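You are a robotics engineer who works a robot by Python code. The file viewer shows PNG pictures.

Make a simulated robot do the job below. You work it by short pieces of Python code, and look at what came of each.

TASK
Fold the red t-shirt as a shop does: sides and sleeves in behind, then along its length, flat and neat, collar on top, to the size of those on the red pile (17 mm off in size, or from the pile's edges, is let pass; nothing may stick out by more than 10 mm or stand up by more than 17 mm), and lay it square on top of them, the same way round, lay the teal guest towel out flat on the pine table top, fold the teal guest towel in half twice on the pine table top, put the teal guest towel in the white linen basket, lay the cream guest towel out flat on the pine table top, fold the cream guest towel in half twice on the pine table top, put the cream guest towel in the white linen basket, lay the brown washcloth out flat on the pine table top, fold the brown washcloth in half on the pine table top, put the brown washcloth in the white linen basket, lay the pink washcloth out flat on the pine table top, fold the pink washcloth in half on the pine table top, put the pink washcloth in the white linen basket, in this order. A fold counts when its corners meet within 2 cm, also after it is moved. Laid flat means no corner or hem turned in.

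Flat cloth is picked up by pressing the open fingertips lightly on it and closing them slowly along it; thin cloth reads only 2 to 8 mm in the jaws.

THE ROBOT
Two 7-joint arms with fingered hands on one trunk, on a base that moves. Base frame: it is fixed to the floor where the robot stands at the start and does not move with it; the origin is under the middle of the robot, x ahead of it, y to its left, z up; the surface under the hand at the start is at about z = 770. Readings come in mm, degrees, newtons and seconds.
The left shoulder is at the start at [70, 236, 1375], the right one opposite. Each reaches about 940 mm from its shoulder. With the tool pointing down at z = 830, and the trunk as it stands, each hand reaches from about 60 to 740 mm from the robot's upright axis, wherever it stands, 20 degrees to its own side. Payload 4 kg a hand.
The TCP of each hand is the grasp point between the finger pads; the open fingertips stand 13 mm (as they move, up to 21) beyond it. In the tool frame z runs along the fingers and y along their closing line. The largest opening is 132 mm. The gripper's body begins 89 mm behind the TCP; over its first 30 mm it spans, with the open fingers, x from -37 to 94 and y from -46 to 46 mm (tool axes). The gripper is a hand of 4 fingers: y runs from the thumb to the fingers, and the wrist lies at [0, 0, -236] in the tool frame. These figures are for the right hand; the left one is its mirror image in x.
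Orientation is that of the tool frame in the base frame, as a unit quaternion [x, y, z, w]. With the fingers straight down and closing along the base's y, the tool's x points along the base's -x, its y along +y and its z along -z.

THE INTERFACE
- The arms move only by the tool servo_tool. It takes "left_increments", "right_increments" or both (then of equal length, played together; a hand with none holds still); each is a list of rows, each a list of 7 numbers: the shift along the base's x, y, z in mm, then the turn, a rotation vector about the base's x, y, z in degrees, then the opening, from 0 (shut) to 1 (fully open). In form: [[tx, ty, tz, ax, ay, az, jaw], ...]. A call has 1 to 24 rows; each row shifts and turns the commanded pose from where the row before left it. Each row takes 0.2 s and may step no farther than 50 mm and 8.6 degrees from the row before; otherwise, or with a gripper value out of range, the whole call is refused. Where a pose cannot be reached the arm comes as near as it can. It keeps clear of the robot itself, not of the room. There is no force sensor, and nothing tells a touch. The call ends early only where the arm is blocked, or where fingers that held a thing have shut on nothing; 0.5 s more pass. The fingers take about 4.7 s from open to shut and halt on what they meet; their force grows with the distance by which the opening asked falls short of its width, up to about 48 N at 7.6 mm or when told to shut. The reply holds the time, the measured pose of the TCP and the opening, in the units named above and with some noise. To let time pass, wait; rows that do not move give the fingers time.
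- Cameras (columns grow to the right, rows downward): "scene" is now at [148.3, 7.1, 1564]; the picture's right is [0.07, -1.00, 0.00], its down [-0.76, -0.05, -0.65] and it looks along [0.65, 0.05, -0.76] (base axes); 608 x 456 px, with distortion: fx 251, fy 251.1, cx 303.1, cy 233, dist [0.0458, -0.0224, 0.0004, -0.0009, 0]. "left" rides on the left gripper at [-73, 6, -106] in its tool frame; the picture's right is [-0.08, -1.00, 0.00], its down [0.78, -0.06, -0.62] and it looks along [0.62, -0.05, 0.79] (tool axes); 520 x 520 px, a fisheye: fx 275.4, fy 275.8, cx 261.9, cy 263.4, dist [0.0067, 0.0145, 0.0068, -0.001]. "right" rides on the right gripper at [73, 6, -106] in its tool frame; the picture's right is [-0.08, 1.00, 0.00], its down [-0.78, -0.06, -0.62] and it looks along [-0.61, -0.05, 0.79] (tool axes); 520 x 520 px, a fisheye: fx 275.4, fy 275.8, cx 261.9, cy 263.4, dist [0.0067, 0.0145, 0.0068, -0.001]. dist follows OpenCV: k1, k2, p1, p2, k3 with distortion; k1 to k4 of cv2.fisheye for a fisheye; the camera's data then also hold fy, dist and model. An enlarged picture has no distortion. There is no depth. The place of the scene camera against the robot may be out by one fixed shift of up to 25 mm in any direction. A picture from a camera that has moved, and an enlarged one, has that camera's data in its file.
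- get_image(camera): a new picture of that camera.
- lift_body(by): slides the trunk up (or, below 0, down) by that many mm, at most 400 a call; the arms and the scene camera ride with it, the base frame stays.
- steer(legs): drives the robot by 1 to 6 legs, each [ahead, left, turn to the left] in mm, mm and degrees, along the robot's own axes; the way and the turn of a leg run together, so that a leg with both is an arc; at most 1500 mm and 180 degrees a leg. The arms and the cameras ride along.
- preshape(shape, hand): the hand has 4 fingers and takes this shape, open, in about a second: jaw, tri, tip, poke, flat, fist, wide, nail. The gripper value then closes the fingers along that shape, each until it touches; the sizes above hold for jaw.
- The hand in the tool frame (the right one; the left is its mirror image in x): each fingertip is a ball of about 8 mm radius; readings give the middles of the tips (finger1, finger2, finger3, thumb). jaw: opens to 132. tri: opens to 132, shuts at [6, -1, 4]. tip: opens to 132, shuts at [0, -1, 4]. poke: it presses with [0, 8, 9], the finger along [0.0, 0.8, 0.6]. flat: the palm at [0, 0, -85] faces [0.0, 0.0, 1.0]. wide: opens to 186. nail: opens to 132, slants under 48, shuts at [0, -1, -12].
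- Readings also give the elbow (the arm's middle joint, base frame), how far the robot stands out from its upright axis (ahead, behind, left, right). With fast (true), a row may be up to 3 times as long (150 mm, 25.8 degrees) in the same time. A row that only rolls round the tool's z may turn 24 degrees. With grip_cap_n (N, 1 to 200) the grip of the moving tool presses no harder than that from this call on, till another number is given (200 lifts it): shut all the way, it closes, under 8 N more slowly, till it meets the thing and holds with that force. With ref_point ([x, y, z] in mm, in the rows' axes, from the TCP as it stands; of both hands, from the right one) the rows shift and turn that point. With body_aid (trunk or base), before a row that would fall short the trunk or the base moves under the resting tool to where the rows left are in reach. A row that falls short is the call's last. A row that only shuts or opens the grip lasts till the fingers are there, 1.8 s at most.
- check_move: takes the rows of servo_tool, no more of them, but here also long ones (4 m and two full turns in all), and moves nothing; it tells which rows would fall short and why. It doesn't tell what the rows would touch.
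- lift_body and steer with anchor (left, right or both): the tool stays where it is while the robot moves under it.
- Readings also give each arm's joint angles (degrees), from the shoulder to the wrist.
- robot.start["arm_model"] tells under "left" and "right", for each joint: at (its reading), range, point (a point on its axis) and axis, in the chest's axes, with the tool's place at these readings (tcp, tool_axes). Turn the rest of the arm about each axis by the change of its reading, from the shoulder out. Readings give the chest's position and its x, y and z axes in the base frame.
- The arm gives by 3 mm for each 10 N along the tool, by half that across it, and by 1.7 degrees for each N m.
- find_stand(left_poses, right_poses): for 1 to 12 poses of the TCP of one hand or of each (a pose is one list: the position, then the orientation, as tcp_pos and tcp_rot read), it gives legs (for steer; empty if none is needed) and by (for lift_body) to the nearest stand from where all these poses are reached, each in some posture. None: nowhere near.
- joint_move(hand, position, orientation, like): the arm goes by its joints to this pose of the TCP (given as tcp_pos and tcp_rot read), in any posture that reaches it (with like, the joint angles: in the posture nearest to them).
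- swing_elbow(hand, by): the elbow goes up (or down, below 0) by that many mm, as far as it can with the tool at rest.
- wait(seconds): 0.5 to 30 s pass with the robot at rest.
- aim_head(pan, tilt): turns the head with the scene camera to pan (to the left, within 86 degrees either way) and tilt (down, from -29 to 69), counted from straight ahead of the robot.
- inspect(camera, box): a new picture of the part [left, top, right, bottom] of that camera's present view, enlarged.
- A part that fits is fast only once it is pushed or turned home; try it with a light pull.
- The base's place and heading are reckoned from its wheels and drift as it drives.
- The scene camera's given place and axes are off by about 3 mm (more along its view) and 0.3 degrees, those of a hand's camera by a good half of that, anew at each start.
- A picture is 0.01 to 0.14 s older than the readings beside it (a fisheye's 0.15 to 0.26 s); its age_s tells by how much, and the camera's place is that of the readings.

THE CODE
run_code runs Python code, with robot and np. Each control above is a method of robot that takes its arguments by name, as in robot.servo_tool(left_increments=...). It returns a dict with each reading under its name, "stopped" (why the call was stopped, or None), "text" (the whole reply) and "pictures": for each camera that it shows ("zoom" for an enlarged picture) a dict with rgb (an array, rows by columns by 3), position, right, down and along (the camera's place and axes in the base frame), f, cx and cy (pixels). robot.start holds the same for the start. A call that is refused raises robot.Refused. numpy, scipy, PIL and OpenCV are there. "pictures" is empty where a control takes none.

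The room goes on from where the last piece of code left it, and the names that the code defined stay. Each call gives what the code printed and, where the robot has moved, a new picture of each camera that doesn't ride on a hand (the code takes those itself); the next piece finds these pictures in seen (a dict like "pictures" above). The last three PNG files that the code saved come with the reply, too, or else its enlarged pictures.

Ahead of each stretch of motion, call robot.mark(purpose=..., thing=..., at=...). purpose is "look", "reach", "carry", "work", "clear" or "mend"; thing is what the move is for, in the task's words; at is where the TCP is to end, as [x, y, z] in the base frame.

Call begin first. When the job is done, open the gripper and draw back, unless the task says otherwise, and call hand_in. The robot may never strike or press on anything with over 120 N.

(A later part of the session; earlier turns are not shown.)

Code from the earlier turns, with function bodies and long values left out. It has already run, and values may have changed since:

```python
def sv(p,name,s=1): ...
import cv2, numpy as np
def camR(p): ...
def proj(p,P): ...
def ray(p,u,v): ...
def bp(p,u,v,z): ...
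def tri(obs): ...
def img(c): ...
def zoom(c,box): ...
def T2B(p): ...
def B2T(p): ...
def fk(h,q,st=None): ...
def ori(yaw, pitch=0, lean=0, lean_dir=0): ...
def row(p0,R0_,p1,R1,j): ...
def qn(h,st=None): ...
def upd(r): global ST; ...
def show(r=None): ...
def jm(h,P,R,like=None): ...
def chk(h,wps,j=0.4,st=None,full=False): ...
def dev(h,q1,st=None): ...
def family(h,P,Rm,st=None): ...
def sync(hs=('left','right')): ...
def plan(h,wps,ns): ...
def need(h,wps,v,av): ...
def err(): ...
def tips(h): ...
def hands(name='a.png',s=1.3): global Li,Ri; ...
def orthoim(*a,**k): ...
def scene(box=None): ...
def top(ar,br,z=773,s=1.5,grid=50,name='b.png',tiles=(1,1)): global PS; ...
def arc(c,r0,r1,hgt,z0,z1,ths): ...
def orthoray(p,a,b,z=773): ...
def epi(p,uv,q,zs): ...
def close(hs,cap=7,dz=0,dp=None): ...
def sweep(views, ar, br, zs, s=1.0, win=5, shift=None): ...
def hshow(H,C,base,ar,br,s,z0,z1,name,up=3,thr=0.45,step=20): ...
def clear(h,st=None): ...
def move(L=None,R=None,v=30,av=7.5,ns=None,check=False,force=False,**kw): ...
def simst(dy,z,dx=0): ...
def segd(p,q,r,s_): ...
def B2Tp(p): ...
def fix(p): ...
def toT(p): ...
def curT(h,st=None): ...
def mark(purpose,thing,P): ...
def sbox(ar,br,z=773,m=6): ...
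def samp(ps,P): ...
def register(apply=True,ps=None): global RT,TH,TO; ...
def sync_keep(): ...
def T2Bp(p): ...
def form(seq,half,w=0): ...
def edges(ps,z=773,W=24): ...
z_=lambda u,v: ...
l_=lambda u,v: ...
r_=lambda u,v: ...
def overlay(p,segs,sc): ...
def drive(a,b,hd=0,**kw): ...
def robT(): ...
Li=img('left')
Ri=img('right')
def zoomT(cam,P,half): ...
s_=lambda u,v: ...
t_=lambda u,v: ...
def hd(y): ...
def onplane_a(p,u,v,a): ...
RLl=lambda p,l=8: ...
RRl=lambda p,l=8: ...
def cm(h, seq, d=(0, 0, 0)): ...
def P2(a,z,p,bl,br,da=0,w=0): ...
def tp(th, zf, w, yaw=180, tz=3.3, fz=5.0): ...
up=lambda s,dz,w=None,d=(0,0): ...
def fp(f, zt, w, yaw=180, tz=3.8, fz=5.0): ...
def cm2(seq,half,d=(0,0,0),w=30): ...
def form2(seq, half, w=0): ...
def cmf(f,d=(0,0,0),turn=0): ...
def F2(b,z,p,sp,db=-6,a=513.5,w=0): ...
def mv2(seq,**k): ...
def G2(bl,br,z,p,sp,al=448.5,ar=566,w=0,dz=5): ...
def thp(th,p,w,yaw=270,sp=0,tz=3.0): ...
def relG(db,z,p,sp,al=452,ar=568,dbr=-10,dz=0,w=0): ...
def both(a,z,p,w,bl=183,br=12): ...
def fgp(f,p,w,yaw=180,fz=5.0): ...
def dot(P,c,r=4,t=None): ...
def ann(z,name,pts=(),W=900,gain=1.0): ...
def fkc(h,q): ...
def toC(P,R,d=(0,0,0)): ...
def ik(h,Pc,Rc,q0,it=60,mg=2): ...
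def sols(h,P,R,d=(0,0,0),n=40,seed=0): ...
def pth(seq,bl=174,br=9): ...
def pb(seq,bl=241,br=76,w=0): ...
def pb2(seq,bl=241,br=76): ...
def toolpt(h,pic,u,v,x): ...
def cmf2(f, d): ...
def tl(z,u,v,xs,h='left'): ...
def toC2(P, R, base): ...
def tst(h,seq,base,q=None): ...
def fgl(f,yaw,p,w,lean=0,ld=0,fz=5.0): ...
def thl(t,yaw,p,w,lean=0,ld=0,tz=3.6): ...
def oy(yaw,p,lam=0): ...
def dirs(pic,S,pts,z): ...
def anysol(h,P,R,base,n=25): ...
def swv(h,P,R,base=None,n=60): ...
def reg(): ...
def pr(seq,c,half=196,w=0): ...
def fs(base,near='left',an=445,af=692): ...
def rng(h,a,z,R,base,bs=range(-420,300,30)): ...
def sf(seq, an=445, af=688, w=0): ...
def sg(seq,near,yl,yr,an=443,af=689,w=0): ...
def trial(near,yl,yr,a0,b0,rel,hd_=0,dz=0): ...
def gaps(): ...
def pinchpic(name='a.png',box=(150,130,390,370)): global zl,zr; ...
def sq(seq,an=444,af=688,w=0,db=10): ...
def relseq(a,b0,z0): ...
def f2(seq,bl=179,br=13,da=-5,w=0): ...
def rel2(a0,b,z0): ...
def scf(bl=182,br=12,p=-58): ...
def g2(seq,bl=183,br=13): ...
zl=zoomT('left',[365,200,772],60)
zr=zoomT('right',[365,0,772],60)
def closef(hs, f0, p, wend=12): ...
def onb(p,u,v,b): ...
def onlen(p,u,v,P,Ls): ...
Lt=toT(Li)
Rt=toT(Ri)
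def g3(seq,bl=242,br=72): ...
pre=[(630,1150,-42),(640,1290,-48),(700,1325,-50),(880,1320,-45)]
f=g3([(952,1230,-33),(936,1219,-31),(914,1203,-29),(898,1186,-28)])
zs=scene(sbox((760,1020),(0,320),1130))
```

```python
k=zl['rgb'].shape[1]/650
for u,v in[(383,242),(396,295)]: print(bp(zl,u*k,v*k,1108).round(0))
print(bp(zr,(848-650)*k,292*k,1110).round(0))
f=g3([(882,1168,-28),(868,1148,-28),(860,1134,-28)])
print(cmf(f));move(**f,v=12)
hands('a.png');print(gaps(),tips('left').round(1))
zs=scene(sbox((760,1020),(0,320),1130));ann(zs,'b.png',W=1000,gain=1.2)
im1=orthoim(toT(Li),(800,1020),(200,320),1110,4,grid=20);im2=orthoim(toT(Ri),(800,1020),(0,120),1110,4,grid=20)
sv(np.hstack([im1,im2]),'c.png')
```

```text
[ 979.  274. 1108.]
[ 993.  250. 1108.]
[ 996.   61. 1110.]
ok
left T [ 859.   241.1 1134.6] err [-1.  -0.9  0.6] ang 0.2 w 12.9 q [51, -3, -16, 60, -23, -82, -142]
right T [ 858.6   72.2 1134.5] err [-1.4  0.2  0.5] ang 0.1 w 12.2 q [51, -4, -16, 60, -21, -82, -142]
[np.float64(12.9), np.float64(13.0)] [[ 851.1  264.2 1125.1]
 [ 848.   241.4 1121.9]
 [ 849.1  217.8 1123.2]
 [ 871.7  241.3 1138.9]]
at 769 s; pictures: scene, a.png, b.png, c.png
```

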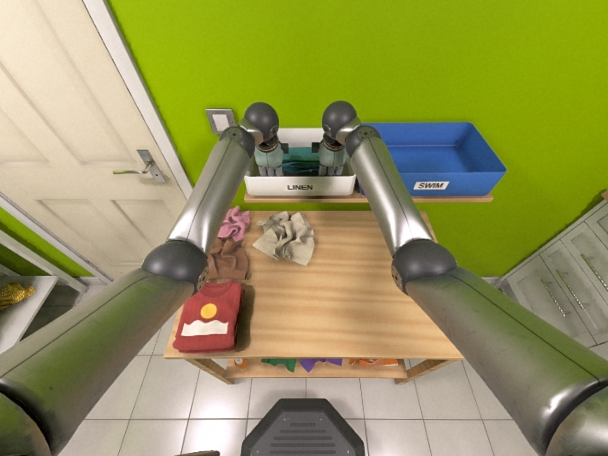

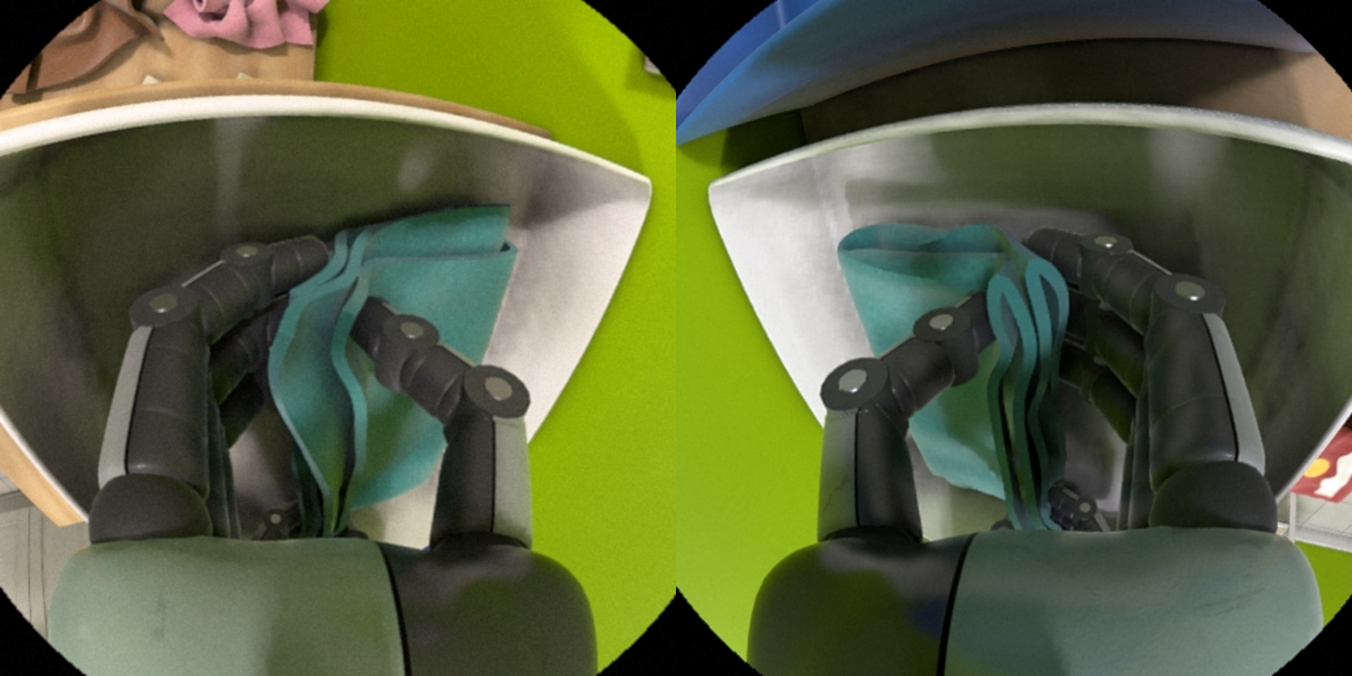

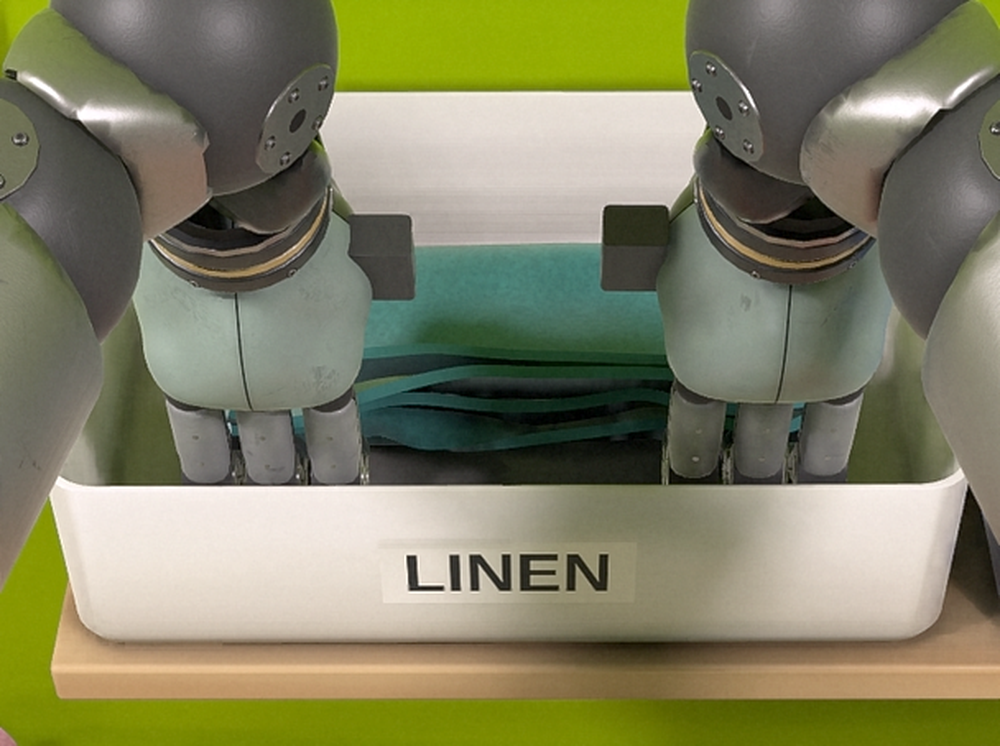

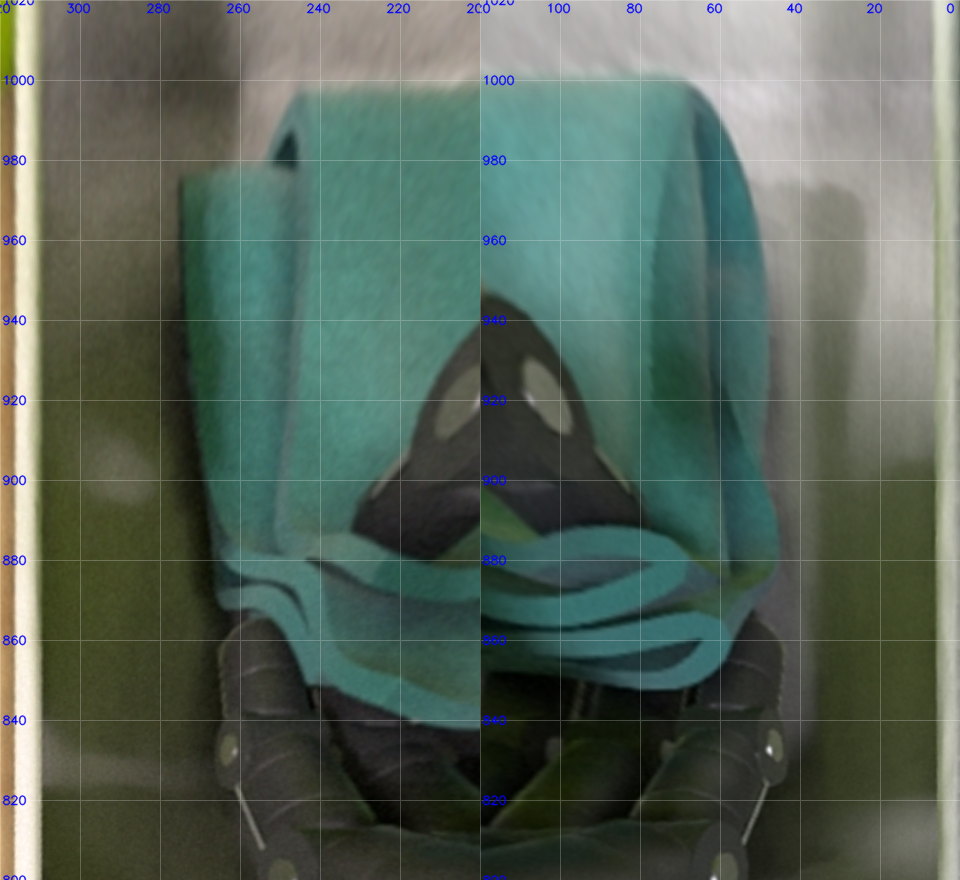

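```python
f=pb2([(857,1128,-27,0)],242,72);move(**f,ns=[2])
mark('clear','teal guest towel',[845,157,1190])
f=pb2([(857,1128,-24,26),(852,1132,-19,26),(847,1152,-19,26),(845,1192,-22,26)],242,72)
print(cmf(f));move(**f,ns=[5,2,3,2])
upd(robot.wait(seconds=0.6))
hands('a.png')
im1=orthoim(toT(Li),(800,1020),(200,320),1106,4,grid=10);im2=orthoim(toT(Ri),(800,1020),(0,120),1106,4,grid=10)
sv(np.hstack([im1,im2]),'c.png')
zl=zoomT('left',[838,262,1106],40);ann(zl,'b.png',W=900,gain=1.8)
```

```text
left T [ 856.4  241.2 1129.4] err [-0.6 -0.8  1.4] ang 0.4 w 12.9 q [51, -3, -16, 59, -23, -82, -142]
right T [ 856.6   72.3 1129. ] err [-0.4  0.3  1. ] ang 0.3 w 12.2 q [51, -4, -16, 59, -22, -82, -142]
ok
left T [ 844.4  241.1 1192.5] err [-0.6 -0.9  0.5] ang 0.2 w 26.3 q [56, -8, -7, 59, -28, -95, -142]
right T [ 844.7   71.5 1192.4] err [-0.3 -0.5  0.4] ang 0.2 w 25.5 q [56, -8, -8, 59, -26, -94, -143]
at 773 s; pictures: scene, a.png, c.png, b.png
```

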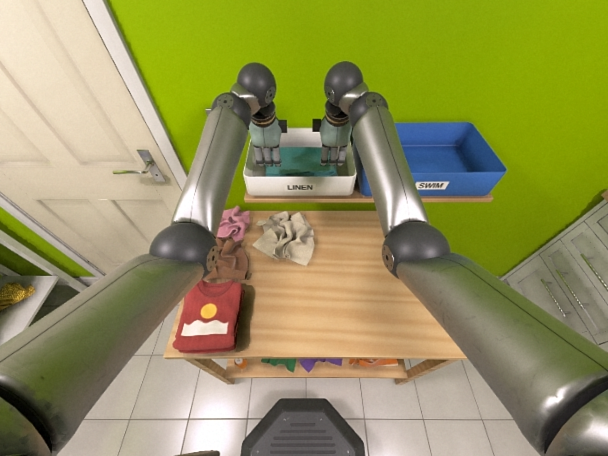

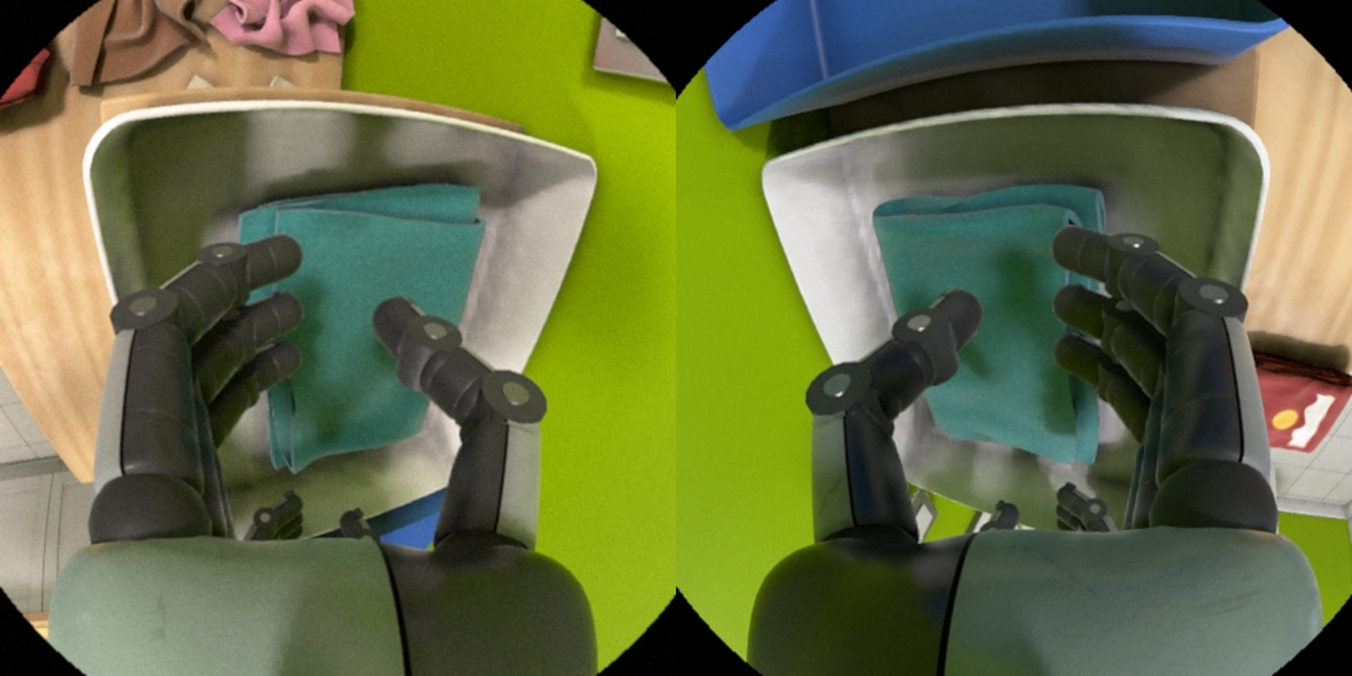

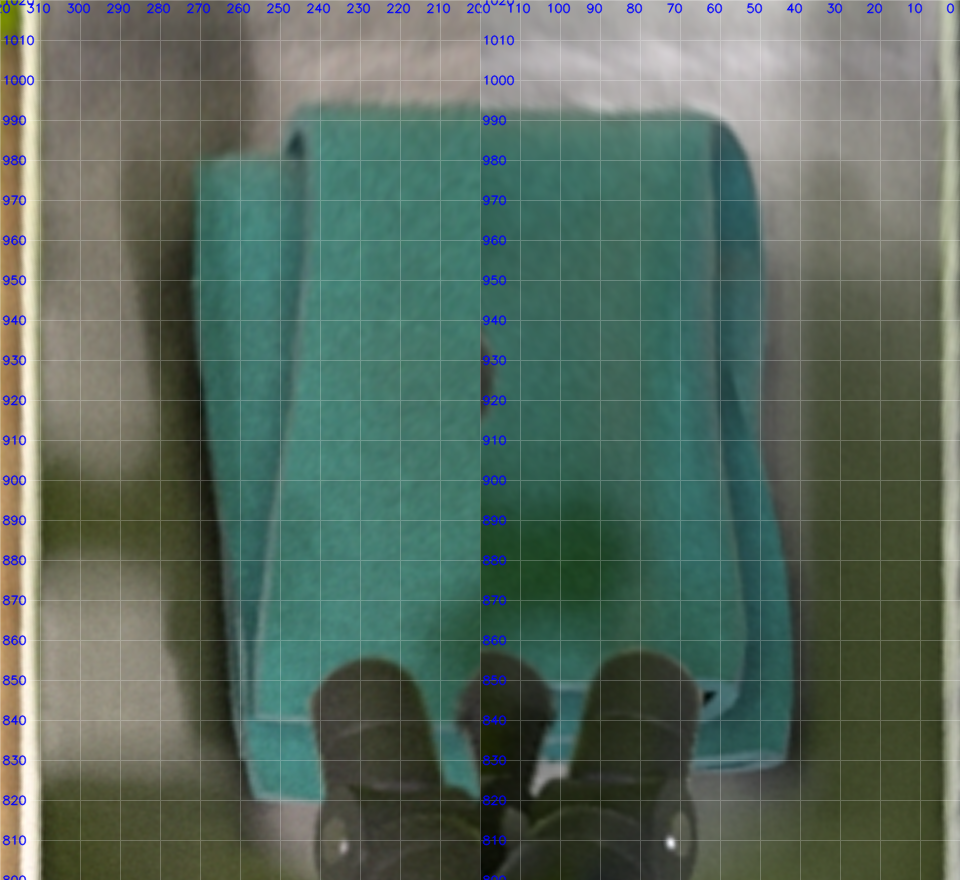

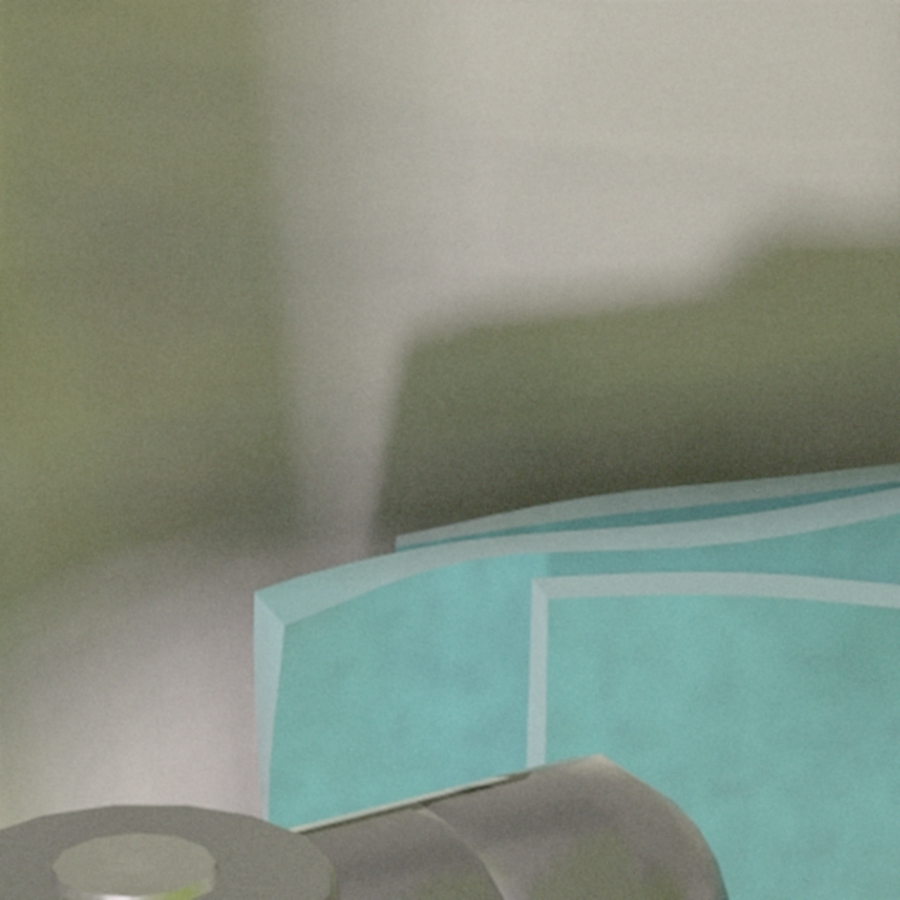

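```python
mark('mend','teal guest towel',[875,157,1132])
def st2(seq,bl=228,br=80,p=-22,w=26,dzr=1): return dict(L=[fgp([a,bl,z],p,w) for a,z in seq],R=[fgp([a,br,z+dzr],p,w) for a,z in seq])
f=st2([(872,1135),(872,1122),(858,1122),(856,1135),(826,1180)])
print(cmf(f))
move(L=f['L'][:3],R=f['R'][:3],ns=[3,3,5]);print(tips('left').round(1),tips('right').round(1))
hands('a.png')
move(L=f['L'][3:],R=f['R'][3:],ns=[2,3])
upd(robot.wait(seconds=0.5))
hands('a2.png')
im1=orthoim(toT(Li),(790,1010),(200,320),1106,4,grid=10);im2=orthoim(toT(Ri),(790,1010),(0,120),1106,4,grid=10)
sv(np.hstack([im1,im2]),'c.png')
zl=zoomT('left',[828,262,1106],40);ann(zl,'b.png',W=900,gain=1.8)
```

```text
ok
left T [ 876.2  227.2 1138.2] err [ 0.6 -0.8  3.7] ang 0.3 w 25.2 q [61, -7, -14, 42, -20, -80, -145]
right T [ 874.9   79.9 1136.9] err [-0.7 -0.1  1.4] ang 0.2 w 24.4 q [61, -7, -14, 42, -22, -80, -142]
[[ 860.1  250.3 1125.5]
 [ 860.2  227.6 1125.7]
 [ 859.1  204.4 1125.5]
 [ 899.6  227.6 1143.1]] [[ 857.3   57.1 1123.2]
 [ 857.4   80.  1125.1]
 [ 857.9  102.7 1125.3]
 [ 896.1   80.9 1140.8]]
left T [ 843.3  227.1 1193.6] err [-0.3 -0.9  1.1] ang 0.2 w 25.9 q [57, -8, -9, 59, -26, -94, -142]
right T [ 842.7   79.5 1194.1] err [-0.9 -0.5  0.6] ang 0.1 w 24.4 q [57, -8, -8, 58, -29, -95, -140]
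at 778 s; pictures: scene, a2.png, c.png, b.png
```

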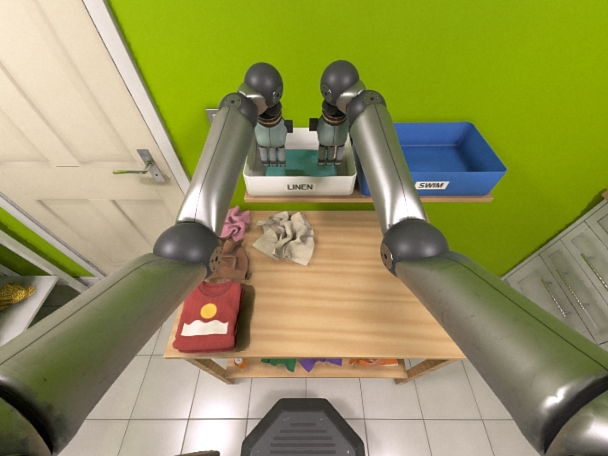

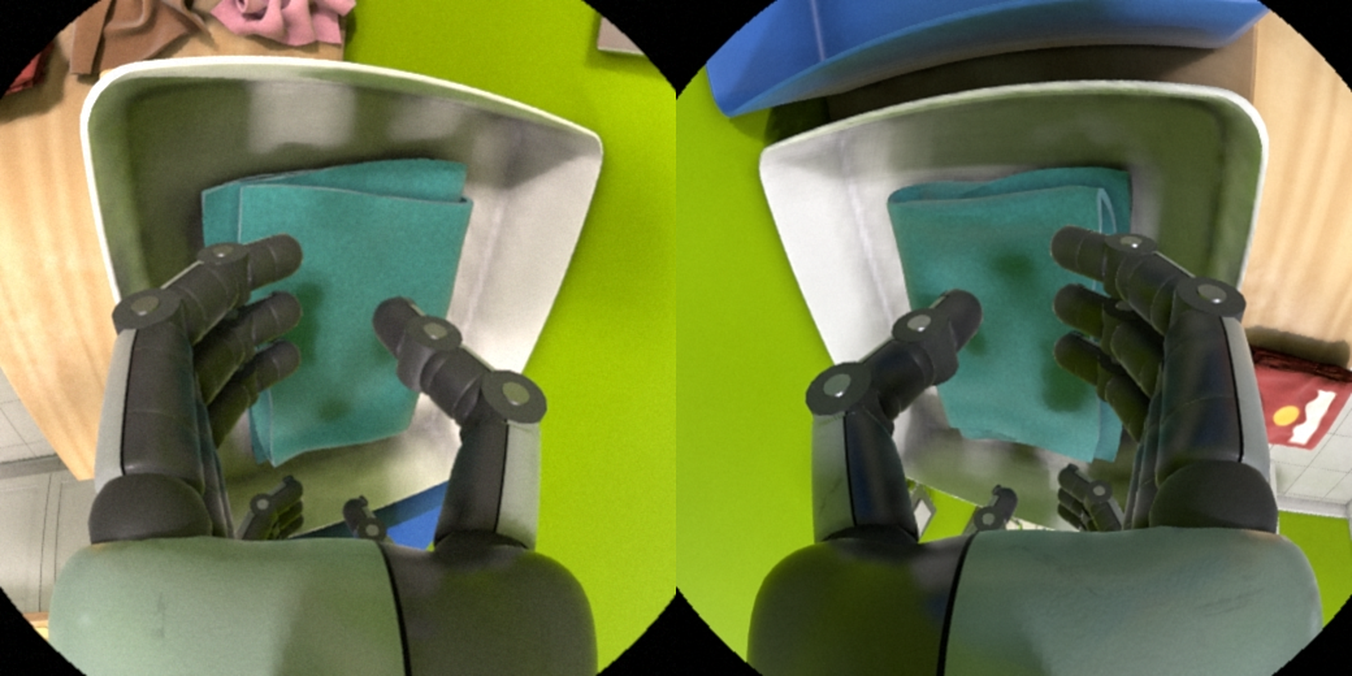

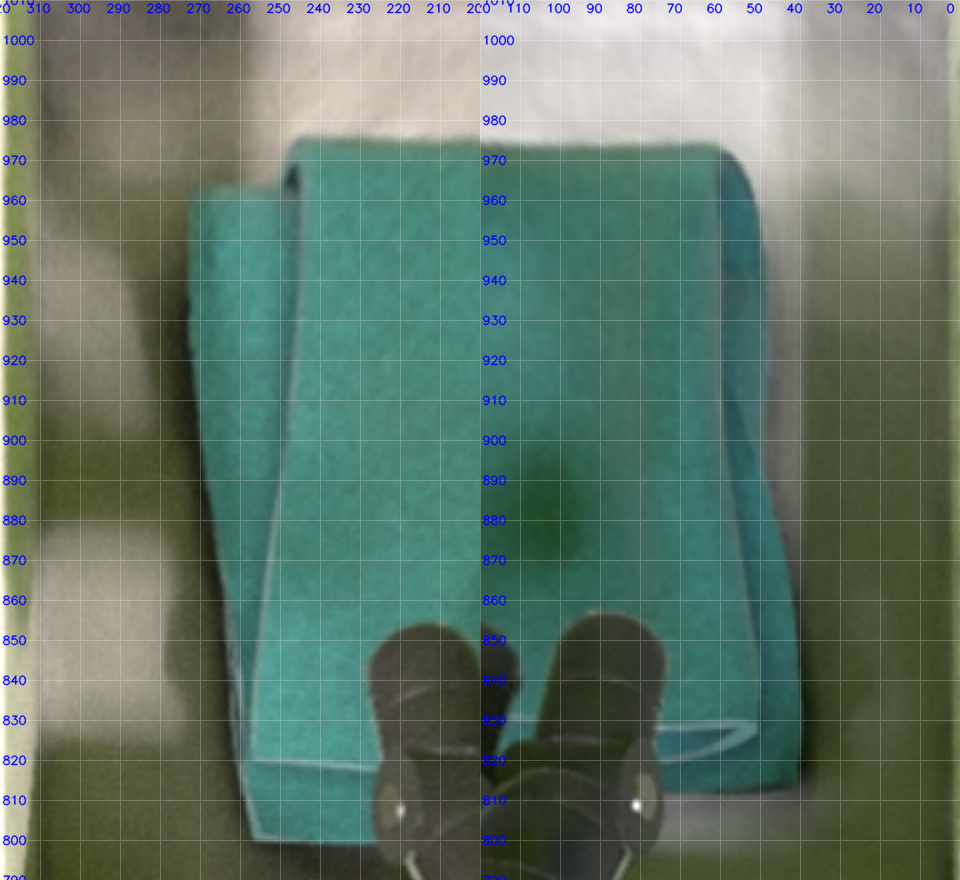

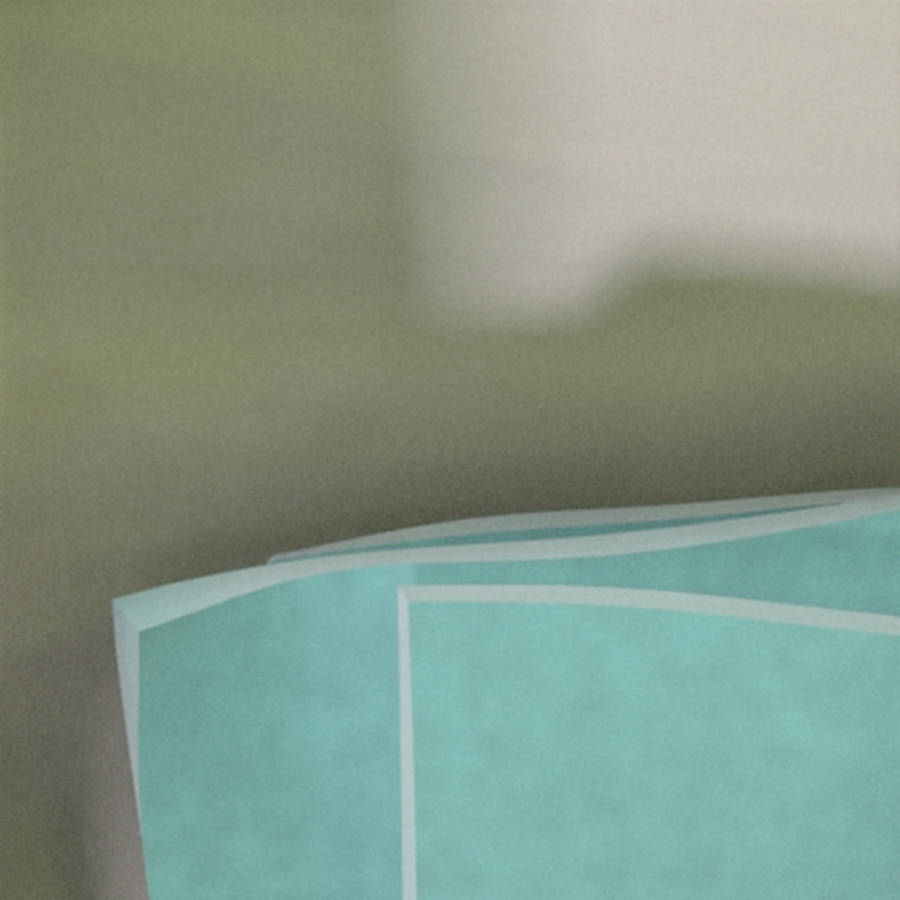

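```python
zr=zoomT('right',[812,258,1112],30);ann(zr,'a.png',W=900,gain=1.8)
zs=scene(sbox((790,850),(220,280),1112));ann(zs,'c.png',W=900,gain=1.4)
print(zl['position'],zr['position'],zl['rgb'].shape)
```

```text
[ 797.   300.  1289.9] [ 796.8    5.4 1290.8] (520, 520, 3)
at 778 s; pictures: a.png, c.png
```

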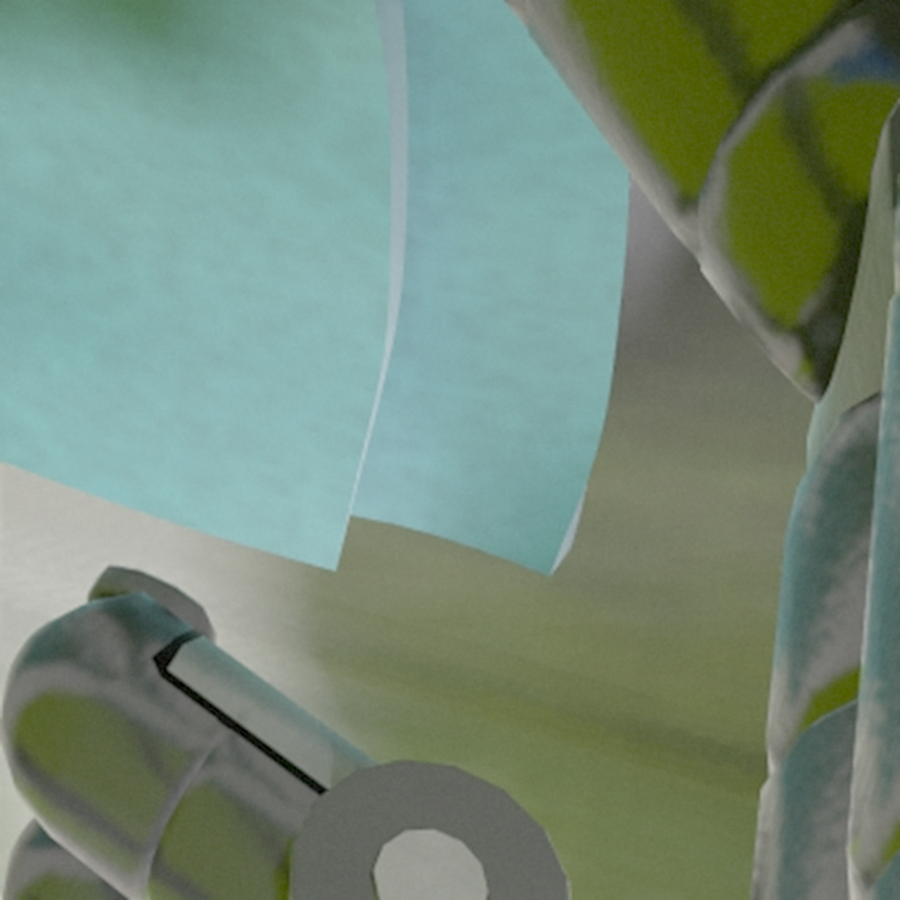

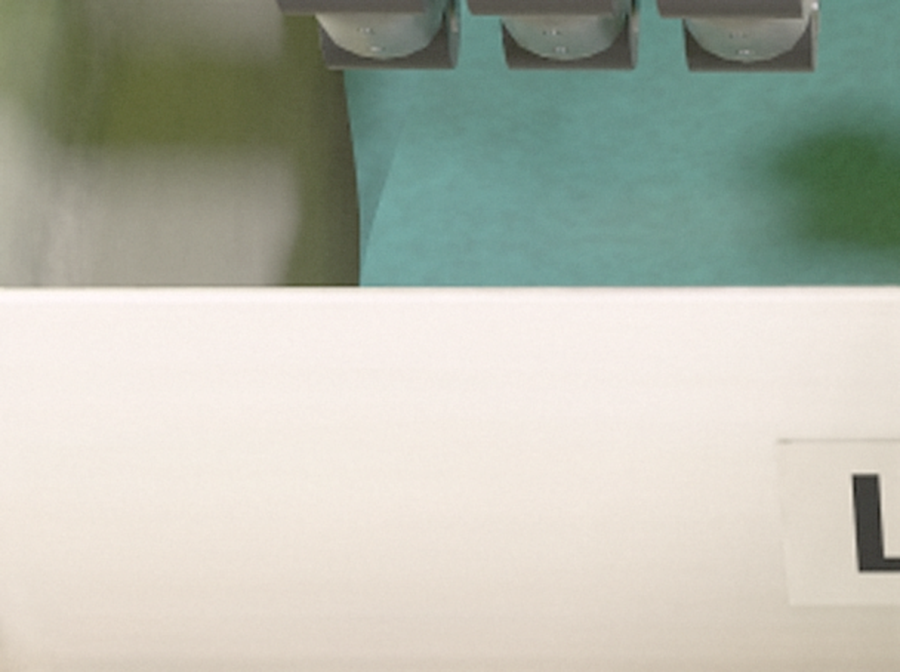

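```python
k=520/900
c3,r3=tri([(zl,139*k,631*k),(zr,551*k,573*k)]);c4,r4=tri([(zl,410*k,601*k),(zr,336*k,570*k)])
print(c3,r3,c4,r4,np.linalg.norm(c3-c4))
c3b=bp(zl,113*k,600*k,c3[2]-2.5);print(c3b)
for z in(1104,1107,1110): print(bp(zl,270*k,557*k,z))
```

```text
[ 801.   258.4 1122.9] [0.4 0.4] [ 817.9  260.9 1126.7] [0.6 0.6] 17.50133792337283
[ 800.3  259.7 1120.4]
[ 811.8  258.6 1104. ]
[ 811.6  259.2 1107. ]
[ 811.4  259.9 1110. ]
at 778 s; pictures: none, as the robot has not moved
```

```python
mark('look','teal guest towel',[805,325,1205])
f=dict(L=[(np.array([830,270,1208]),ori(180,-22),44),(np.array([806,328,1205]),ori(180,-22),60)],R=[(np.array([830,75,1208]),ori(180,-22),40),(np.array([806,70,1215]),ori(180,-24),44)])
print(cmf(f));move(**f,v=35)
upd(robot.wait(seconds=0.5))
hands('a.png');zl0=zl
zl2=zoomT('left',[815,260,1114],30);ann(zl2,'b.png',[(c3,'red','3'),(c4,'red','4')],W=900,gain=1.8)
```

```text
ok
left T [ 805.9  328.1 1205.8] err [-0.1  0.1  0.8] ang 0.2 w 59.2 q [49, -6, 5, 76, -34, -105, -149]
right T [ 804.5   69.6 1215.7] err [-1.5 -0.4  0.7] ang 0.2 w 42.2 q [50, -10, -4, 74, -32, -103, -140]
at 781 s; pictures: scene, a.png, b.png
```

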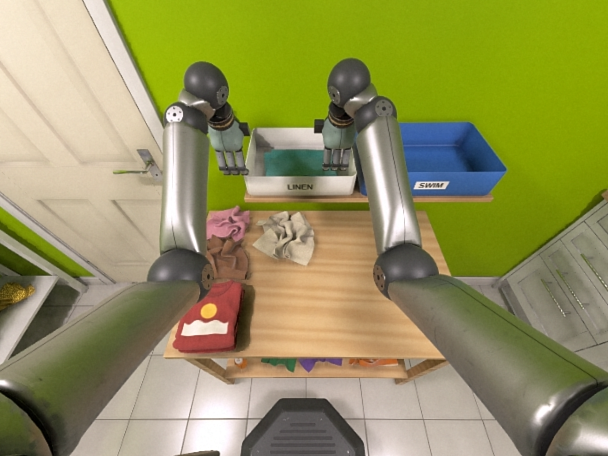

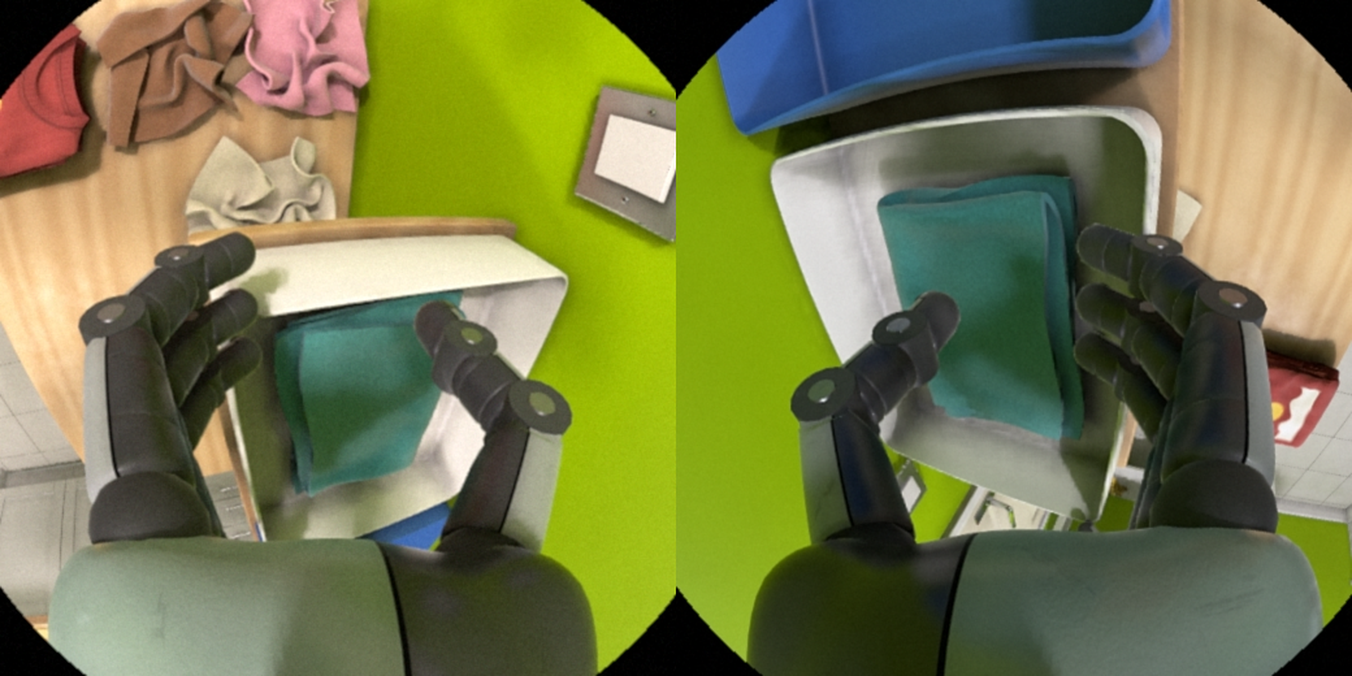

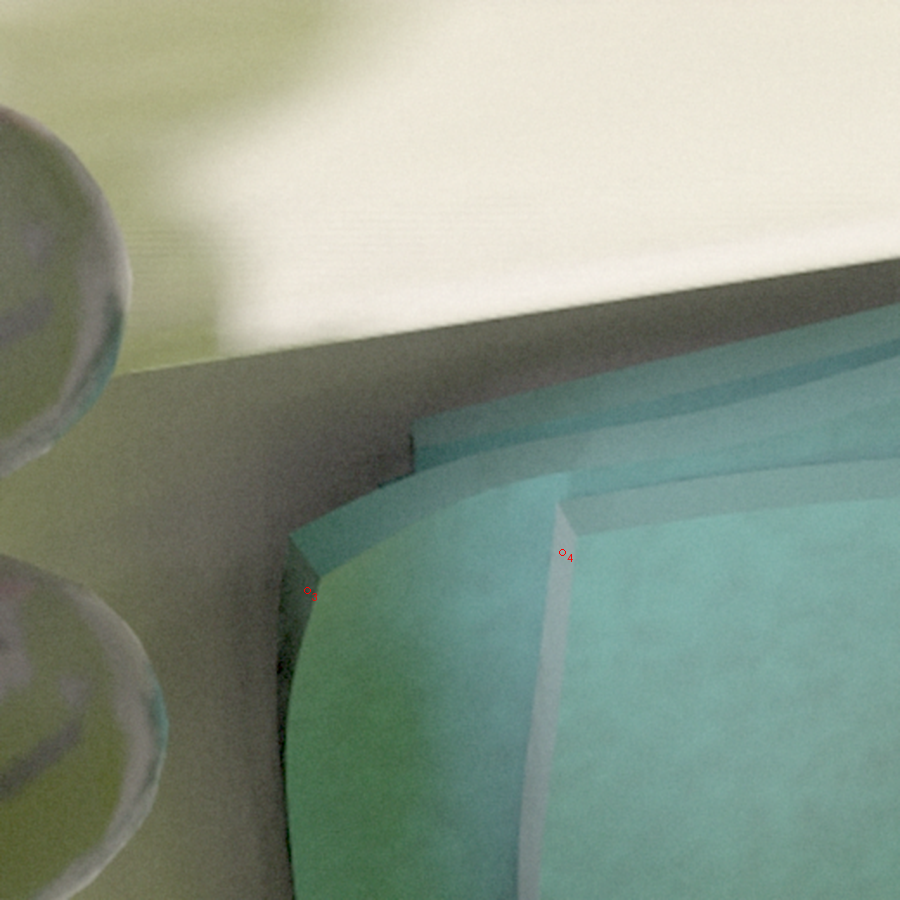

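```python
k=520/900
C={}
for nm,a_,b_ in[('3t',(139,631),(320,577)),('3b',(113,600),(290,538)),('4t',(410,601),(577,535)),('4b',(399,588),(555,502)),('2b',(271,556),(412,422))]:
    X,r=tri([(zl0,a_[0]*k,a_[1]*k),(zl2,b_[0]*k,b_[1]*k)]);C[nm]=X;print(nm,X,r)
print(np.linalg.norm((C['3t']+C['3b'])/2-(C['4t']+C['4b'])/2),np.linalg.norm(C['2b']-C['4b']),np.linalg.norm(C['2b']-C['3b']))
zl3=zoomT('left',[815,150,1114],75);ann(zl3,'b.png',W=900,gain=1.8)
zr3=zoomT('right',[815,130,1114],90);ann(zr3,'a.png',W=900,gain=1.8)
```

```text
3t [ 801.9  258.2 1121.6] [0.4 0.4]
3b [ 800.7  259.3 1118.1] [0.4 0.4]
4t [ 819.2  260.6 1124.9] [0.4 0.4]
4b [ 819.   260.3 1120.5] [0.3 0.3]
2b [ 812.1  259.6 1107.4] [0.5 0.5]
18.121300517661027 14.777749690964022 15.71769472014647
at 781 s; pictures: b.png, a.png
```

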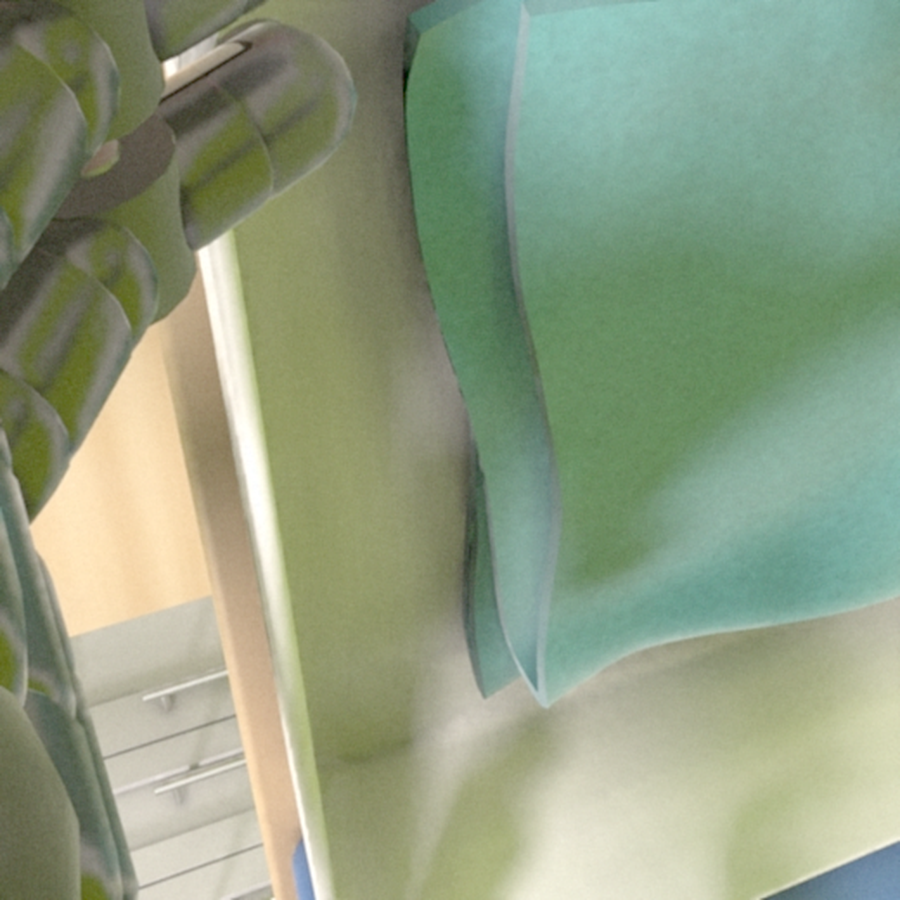

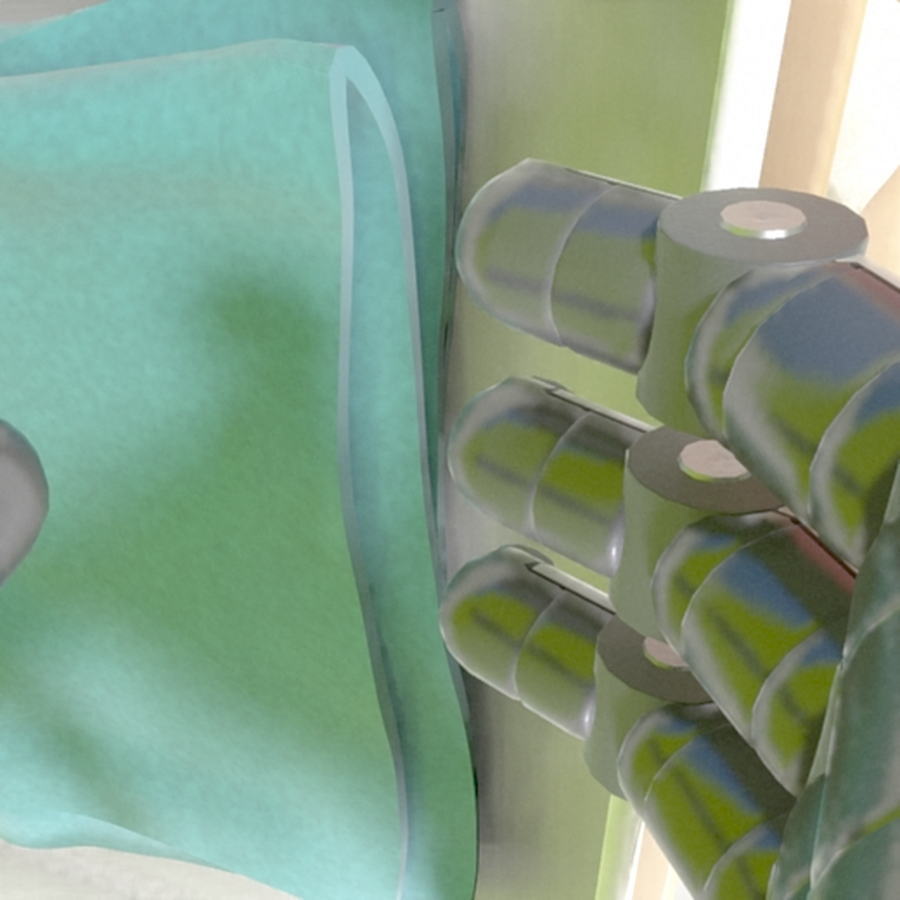

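```python
mark('mend','teal guest towel',[850,157,1136])
def st3(seq,w=20): return dict(L=[fgp([a,bl,z],p,w) for a,bl,br,z,p in seq],R=[fgp([a,br,z-1.5],p,w) for a,bl,br,z,p in seq])
f=st3([(860,240,78,1190,-28),(893,228,80,1145,-32),(895,228,80,1125.5,-32),(919,228,80,1125.5,-32),(917,228,80,1142,-32),(845,234,70,1146,-20),(838,236,68,1138,-18)])
print(cmf(f));move(**f,ns=[4,3,3,6,2,4,2])
upd(robot.wait(seconds=0.5))
hands('a.png')
im1=orthoim(toT(Li),(790,1010),(200,320),1118,4,grid=10);im2=orthoim(toT(Ri),(790,1010),(0,120),1118,4,grid=10)
sv(np.hstack([im1,im2]),'c.png');print(tips('left').round(1))
```

```text
ok
left T [ 853.9  235.7 1149.7] err [ 0.3 -0.3  1.4] ang 0.2 w 19.6 q [60, -7, -9, 46, -28, -88, -140]
right T [ 852.9   68.3 1146.8] err [-0.7  0.3 -0. ] ang 0.2 w 20.4 q [60, -7, -9, 47, -27, -89, -142]
[[ 839.   259.5 1139.5]
 [ 838.2  235.  1139.7]
 [ 838.7  212.9 1138.9]
 [ 873.9  236.1 1152.1]]
at 786 s; pictures: scene, a.png, c.png
```

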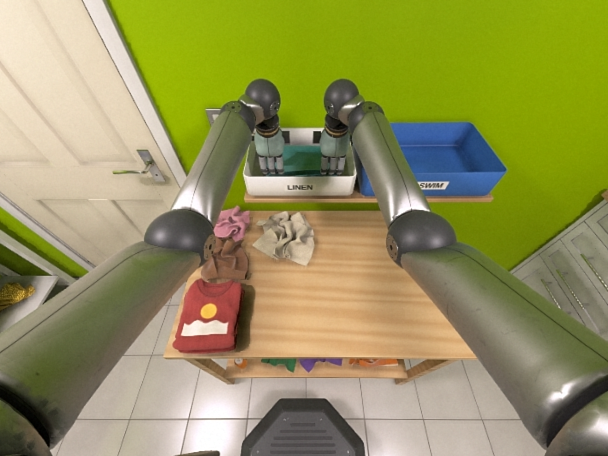

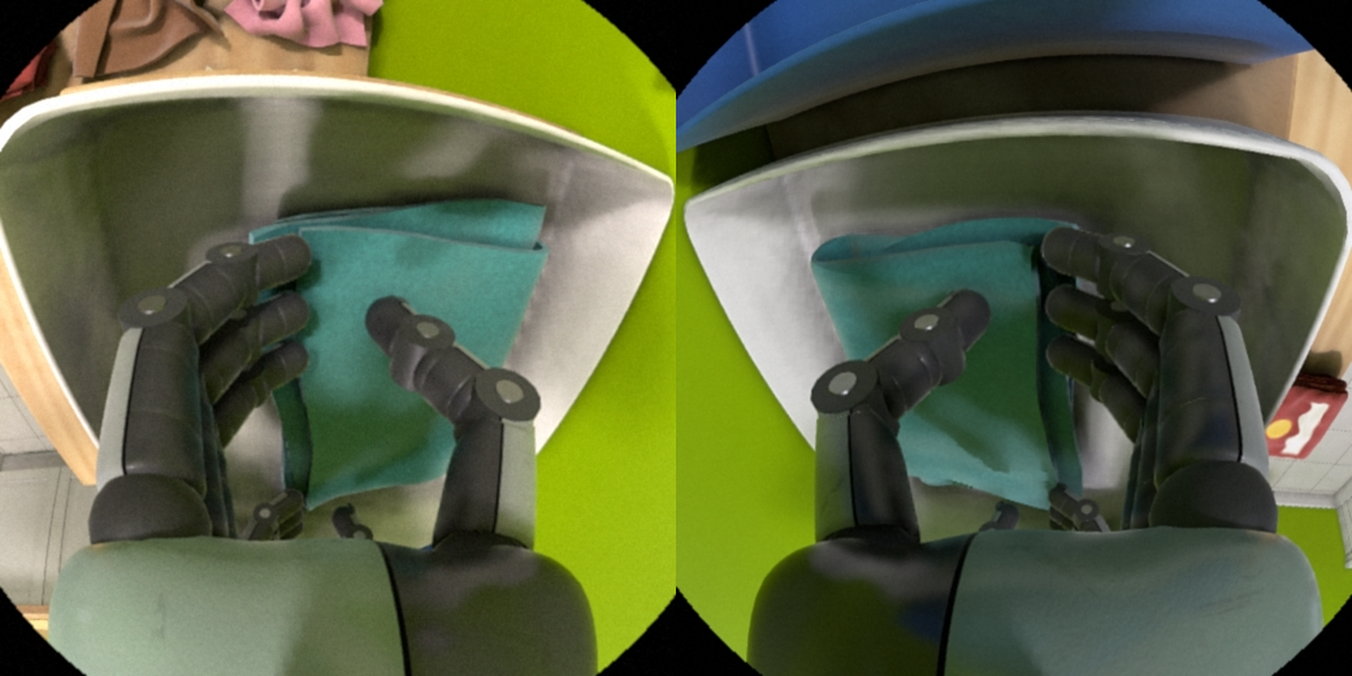

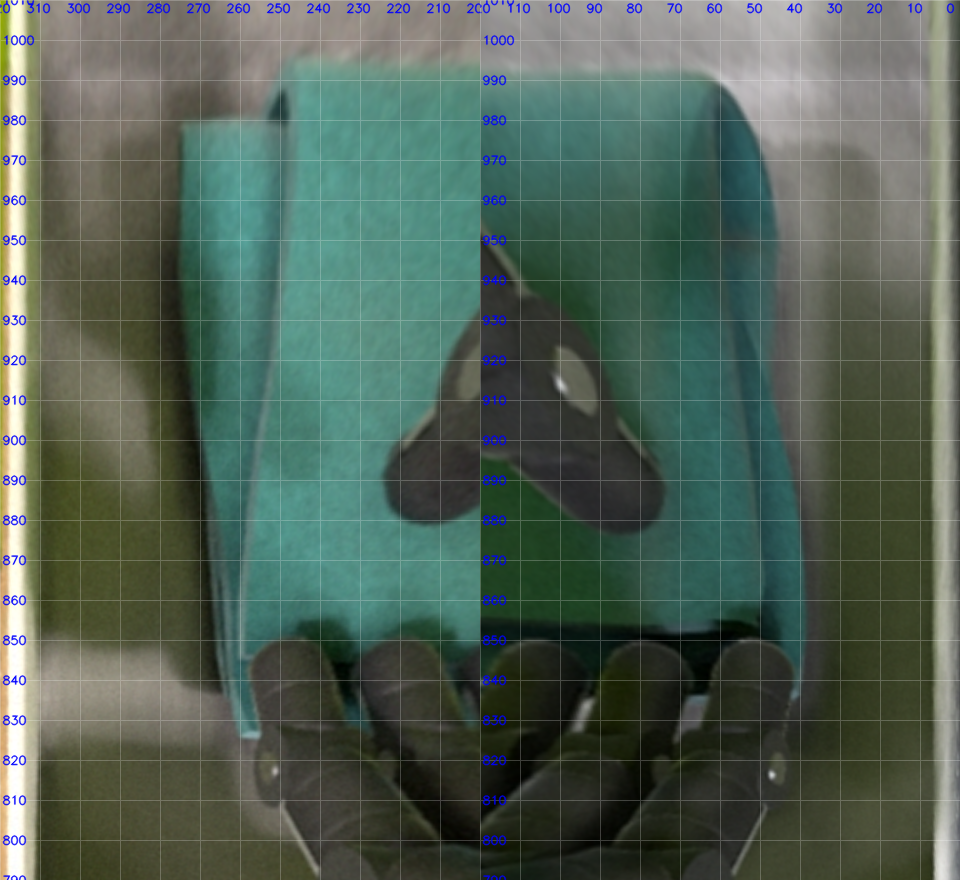

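```python
f=st3([(848,231,72,1131,-18),(848,231,72,1124,-18),(848,231,72,1124,-18),(848,231,72,1140,-18),(826,228,80,1182,-22)])
f['R']=[(P+[9*(i<4),0,0],R,w) for i,(P,R,w) in enumerate(f['R'])]
print(cmf(f));move(**f,ns=[2,2,2,2,3])
upd(robot.wait(seconds=0.5))
zl=zoomT('left',[835,260,1115],30);ann(zl,'b.png',W=900,gain=1.8)
zr=zoomT('right',[835,258,1115],30);ann(zr,'a.png',W=900,gain=1.8)
```

```text
ok
left T [ 839.6  226.8 1194.9] err [-1.2 -1.2  1.5] ang 0.1 w 20.0 q [56, -9, -8, 60, -28, -95, -140]
right T [ 839.3   79.9 1192.9] err [-1.5 -0.1  1. ] ang 0.1 w 20.0 q [56, -8, -8, 59, -31, -95, -138]
at 790 s; pictures: scene, b.png, a.png
```

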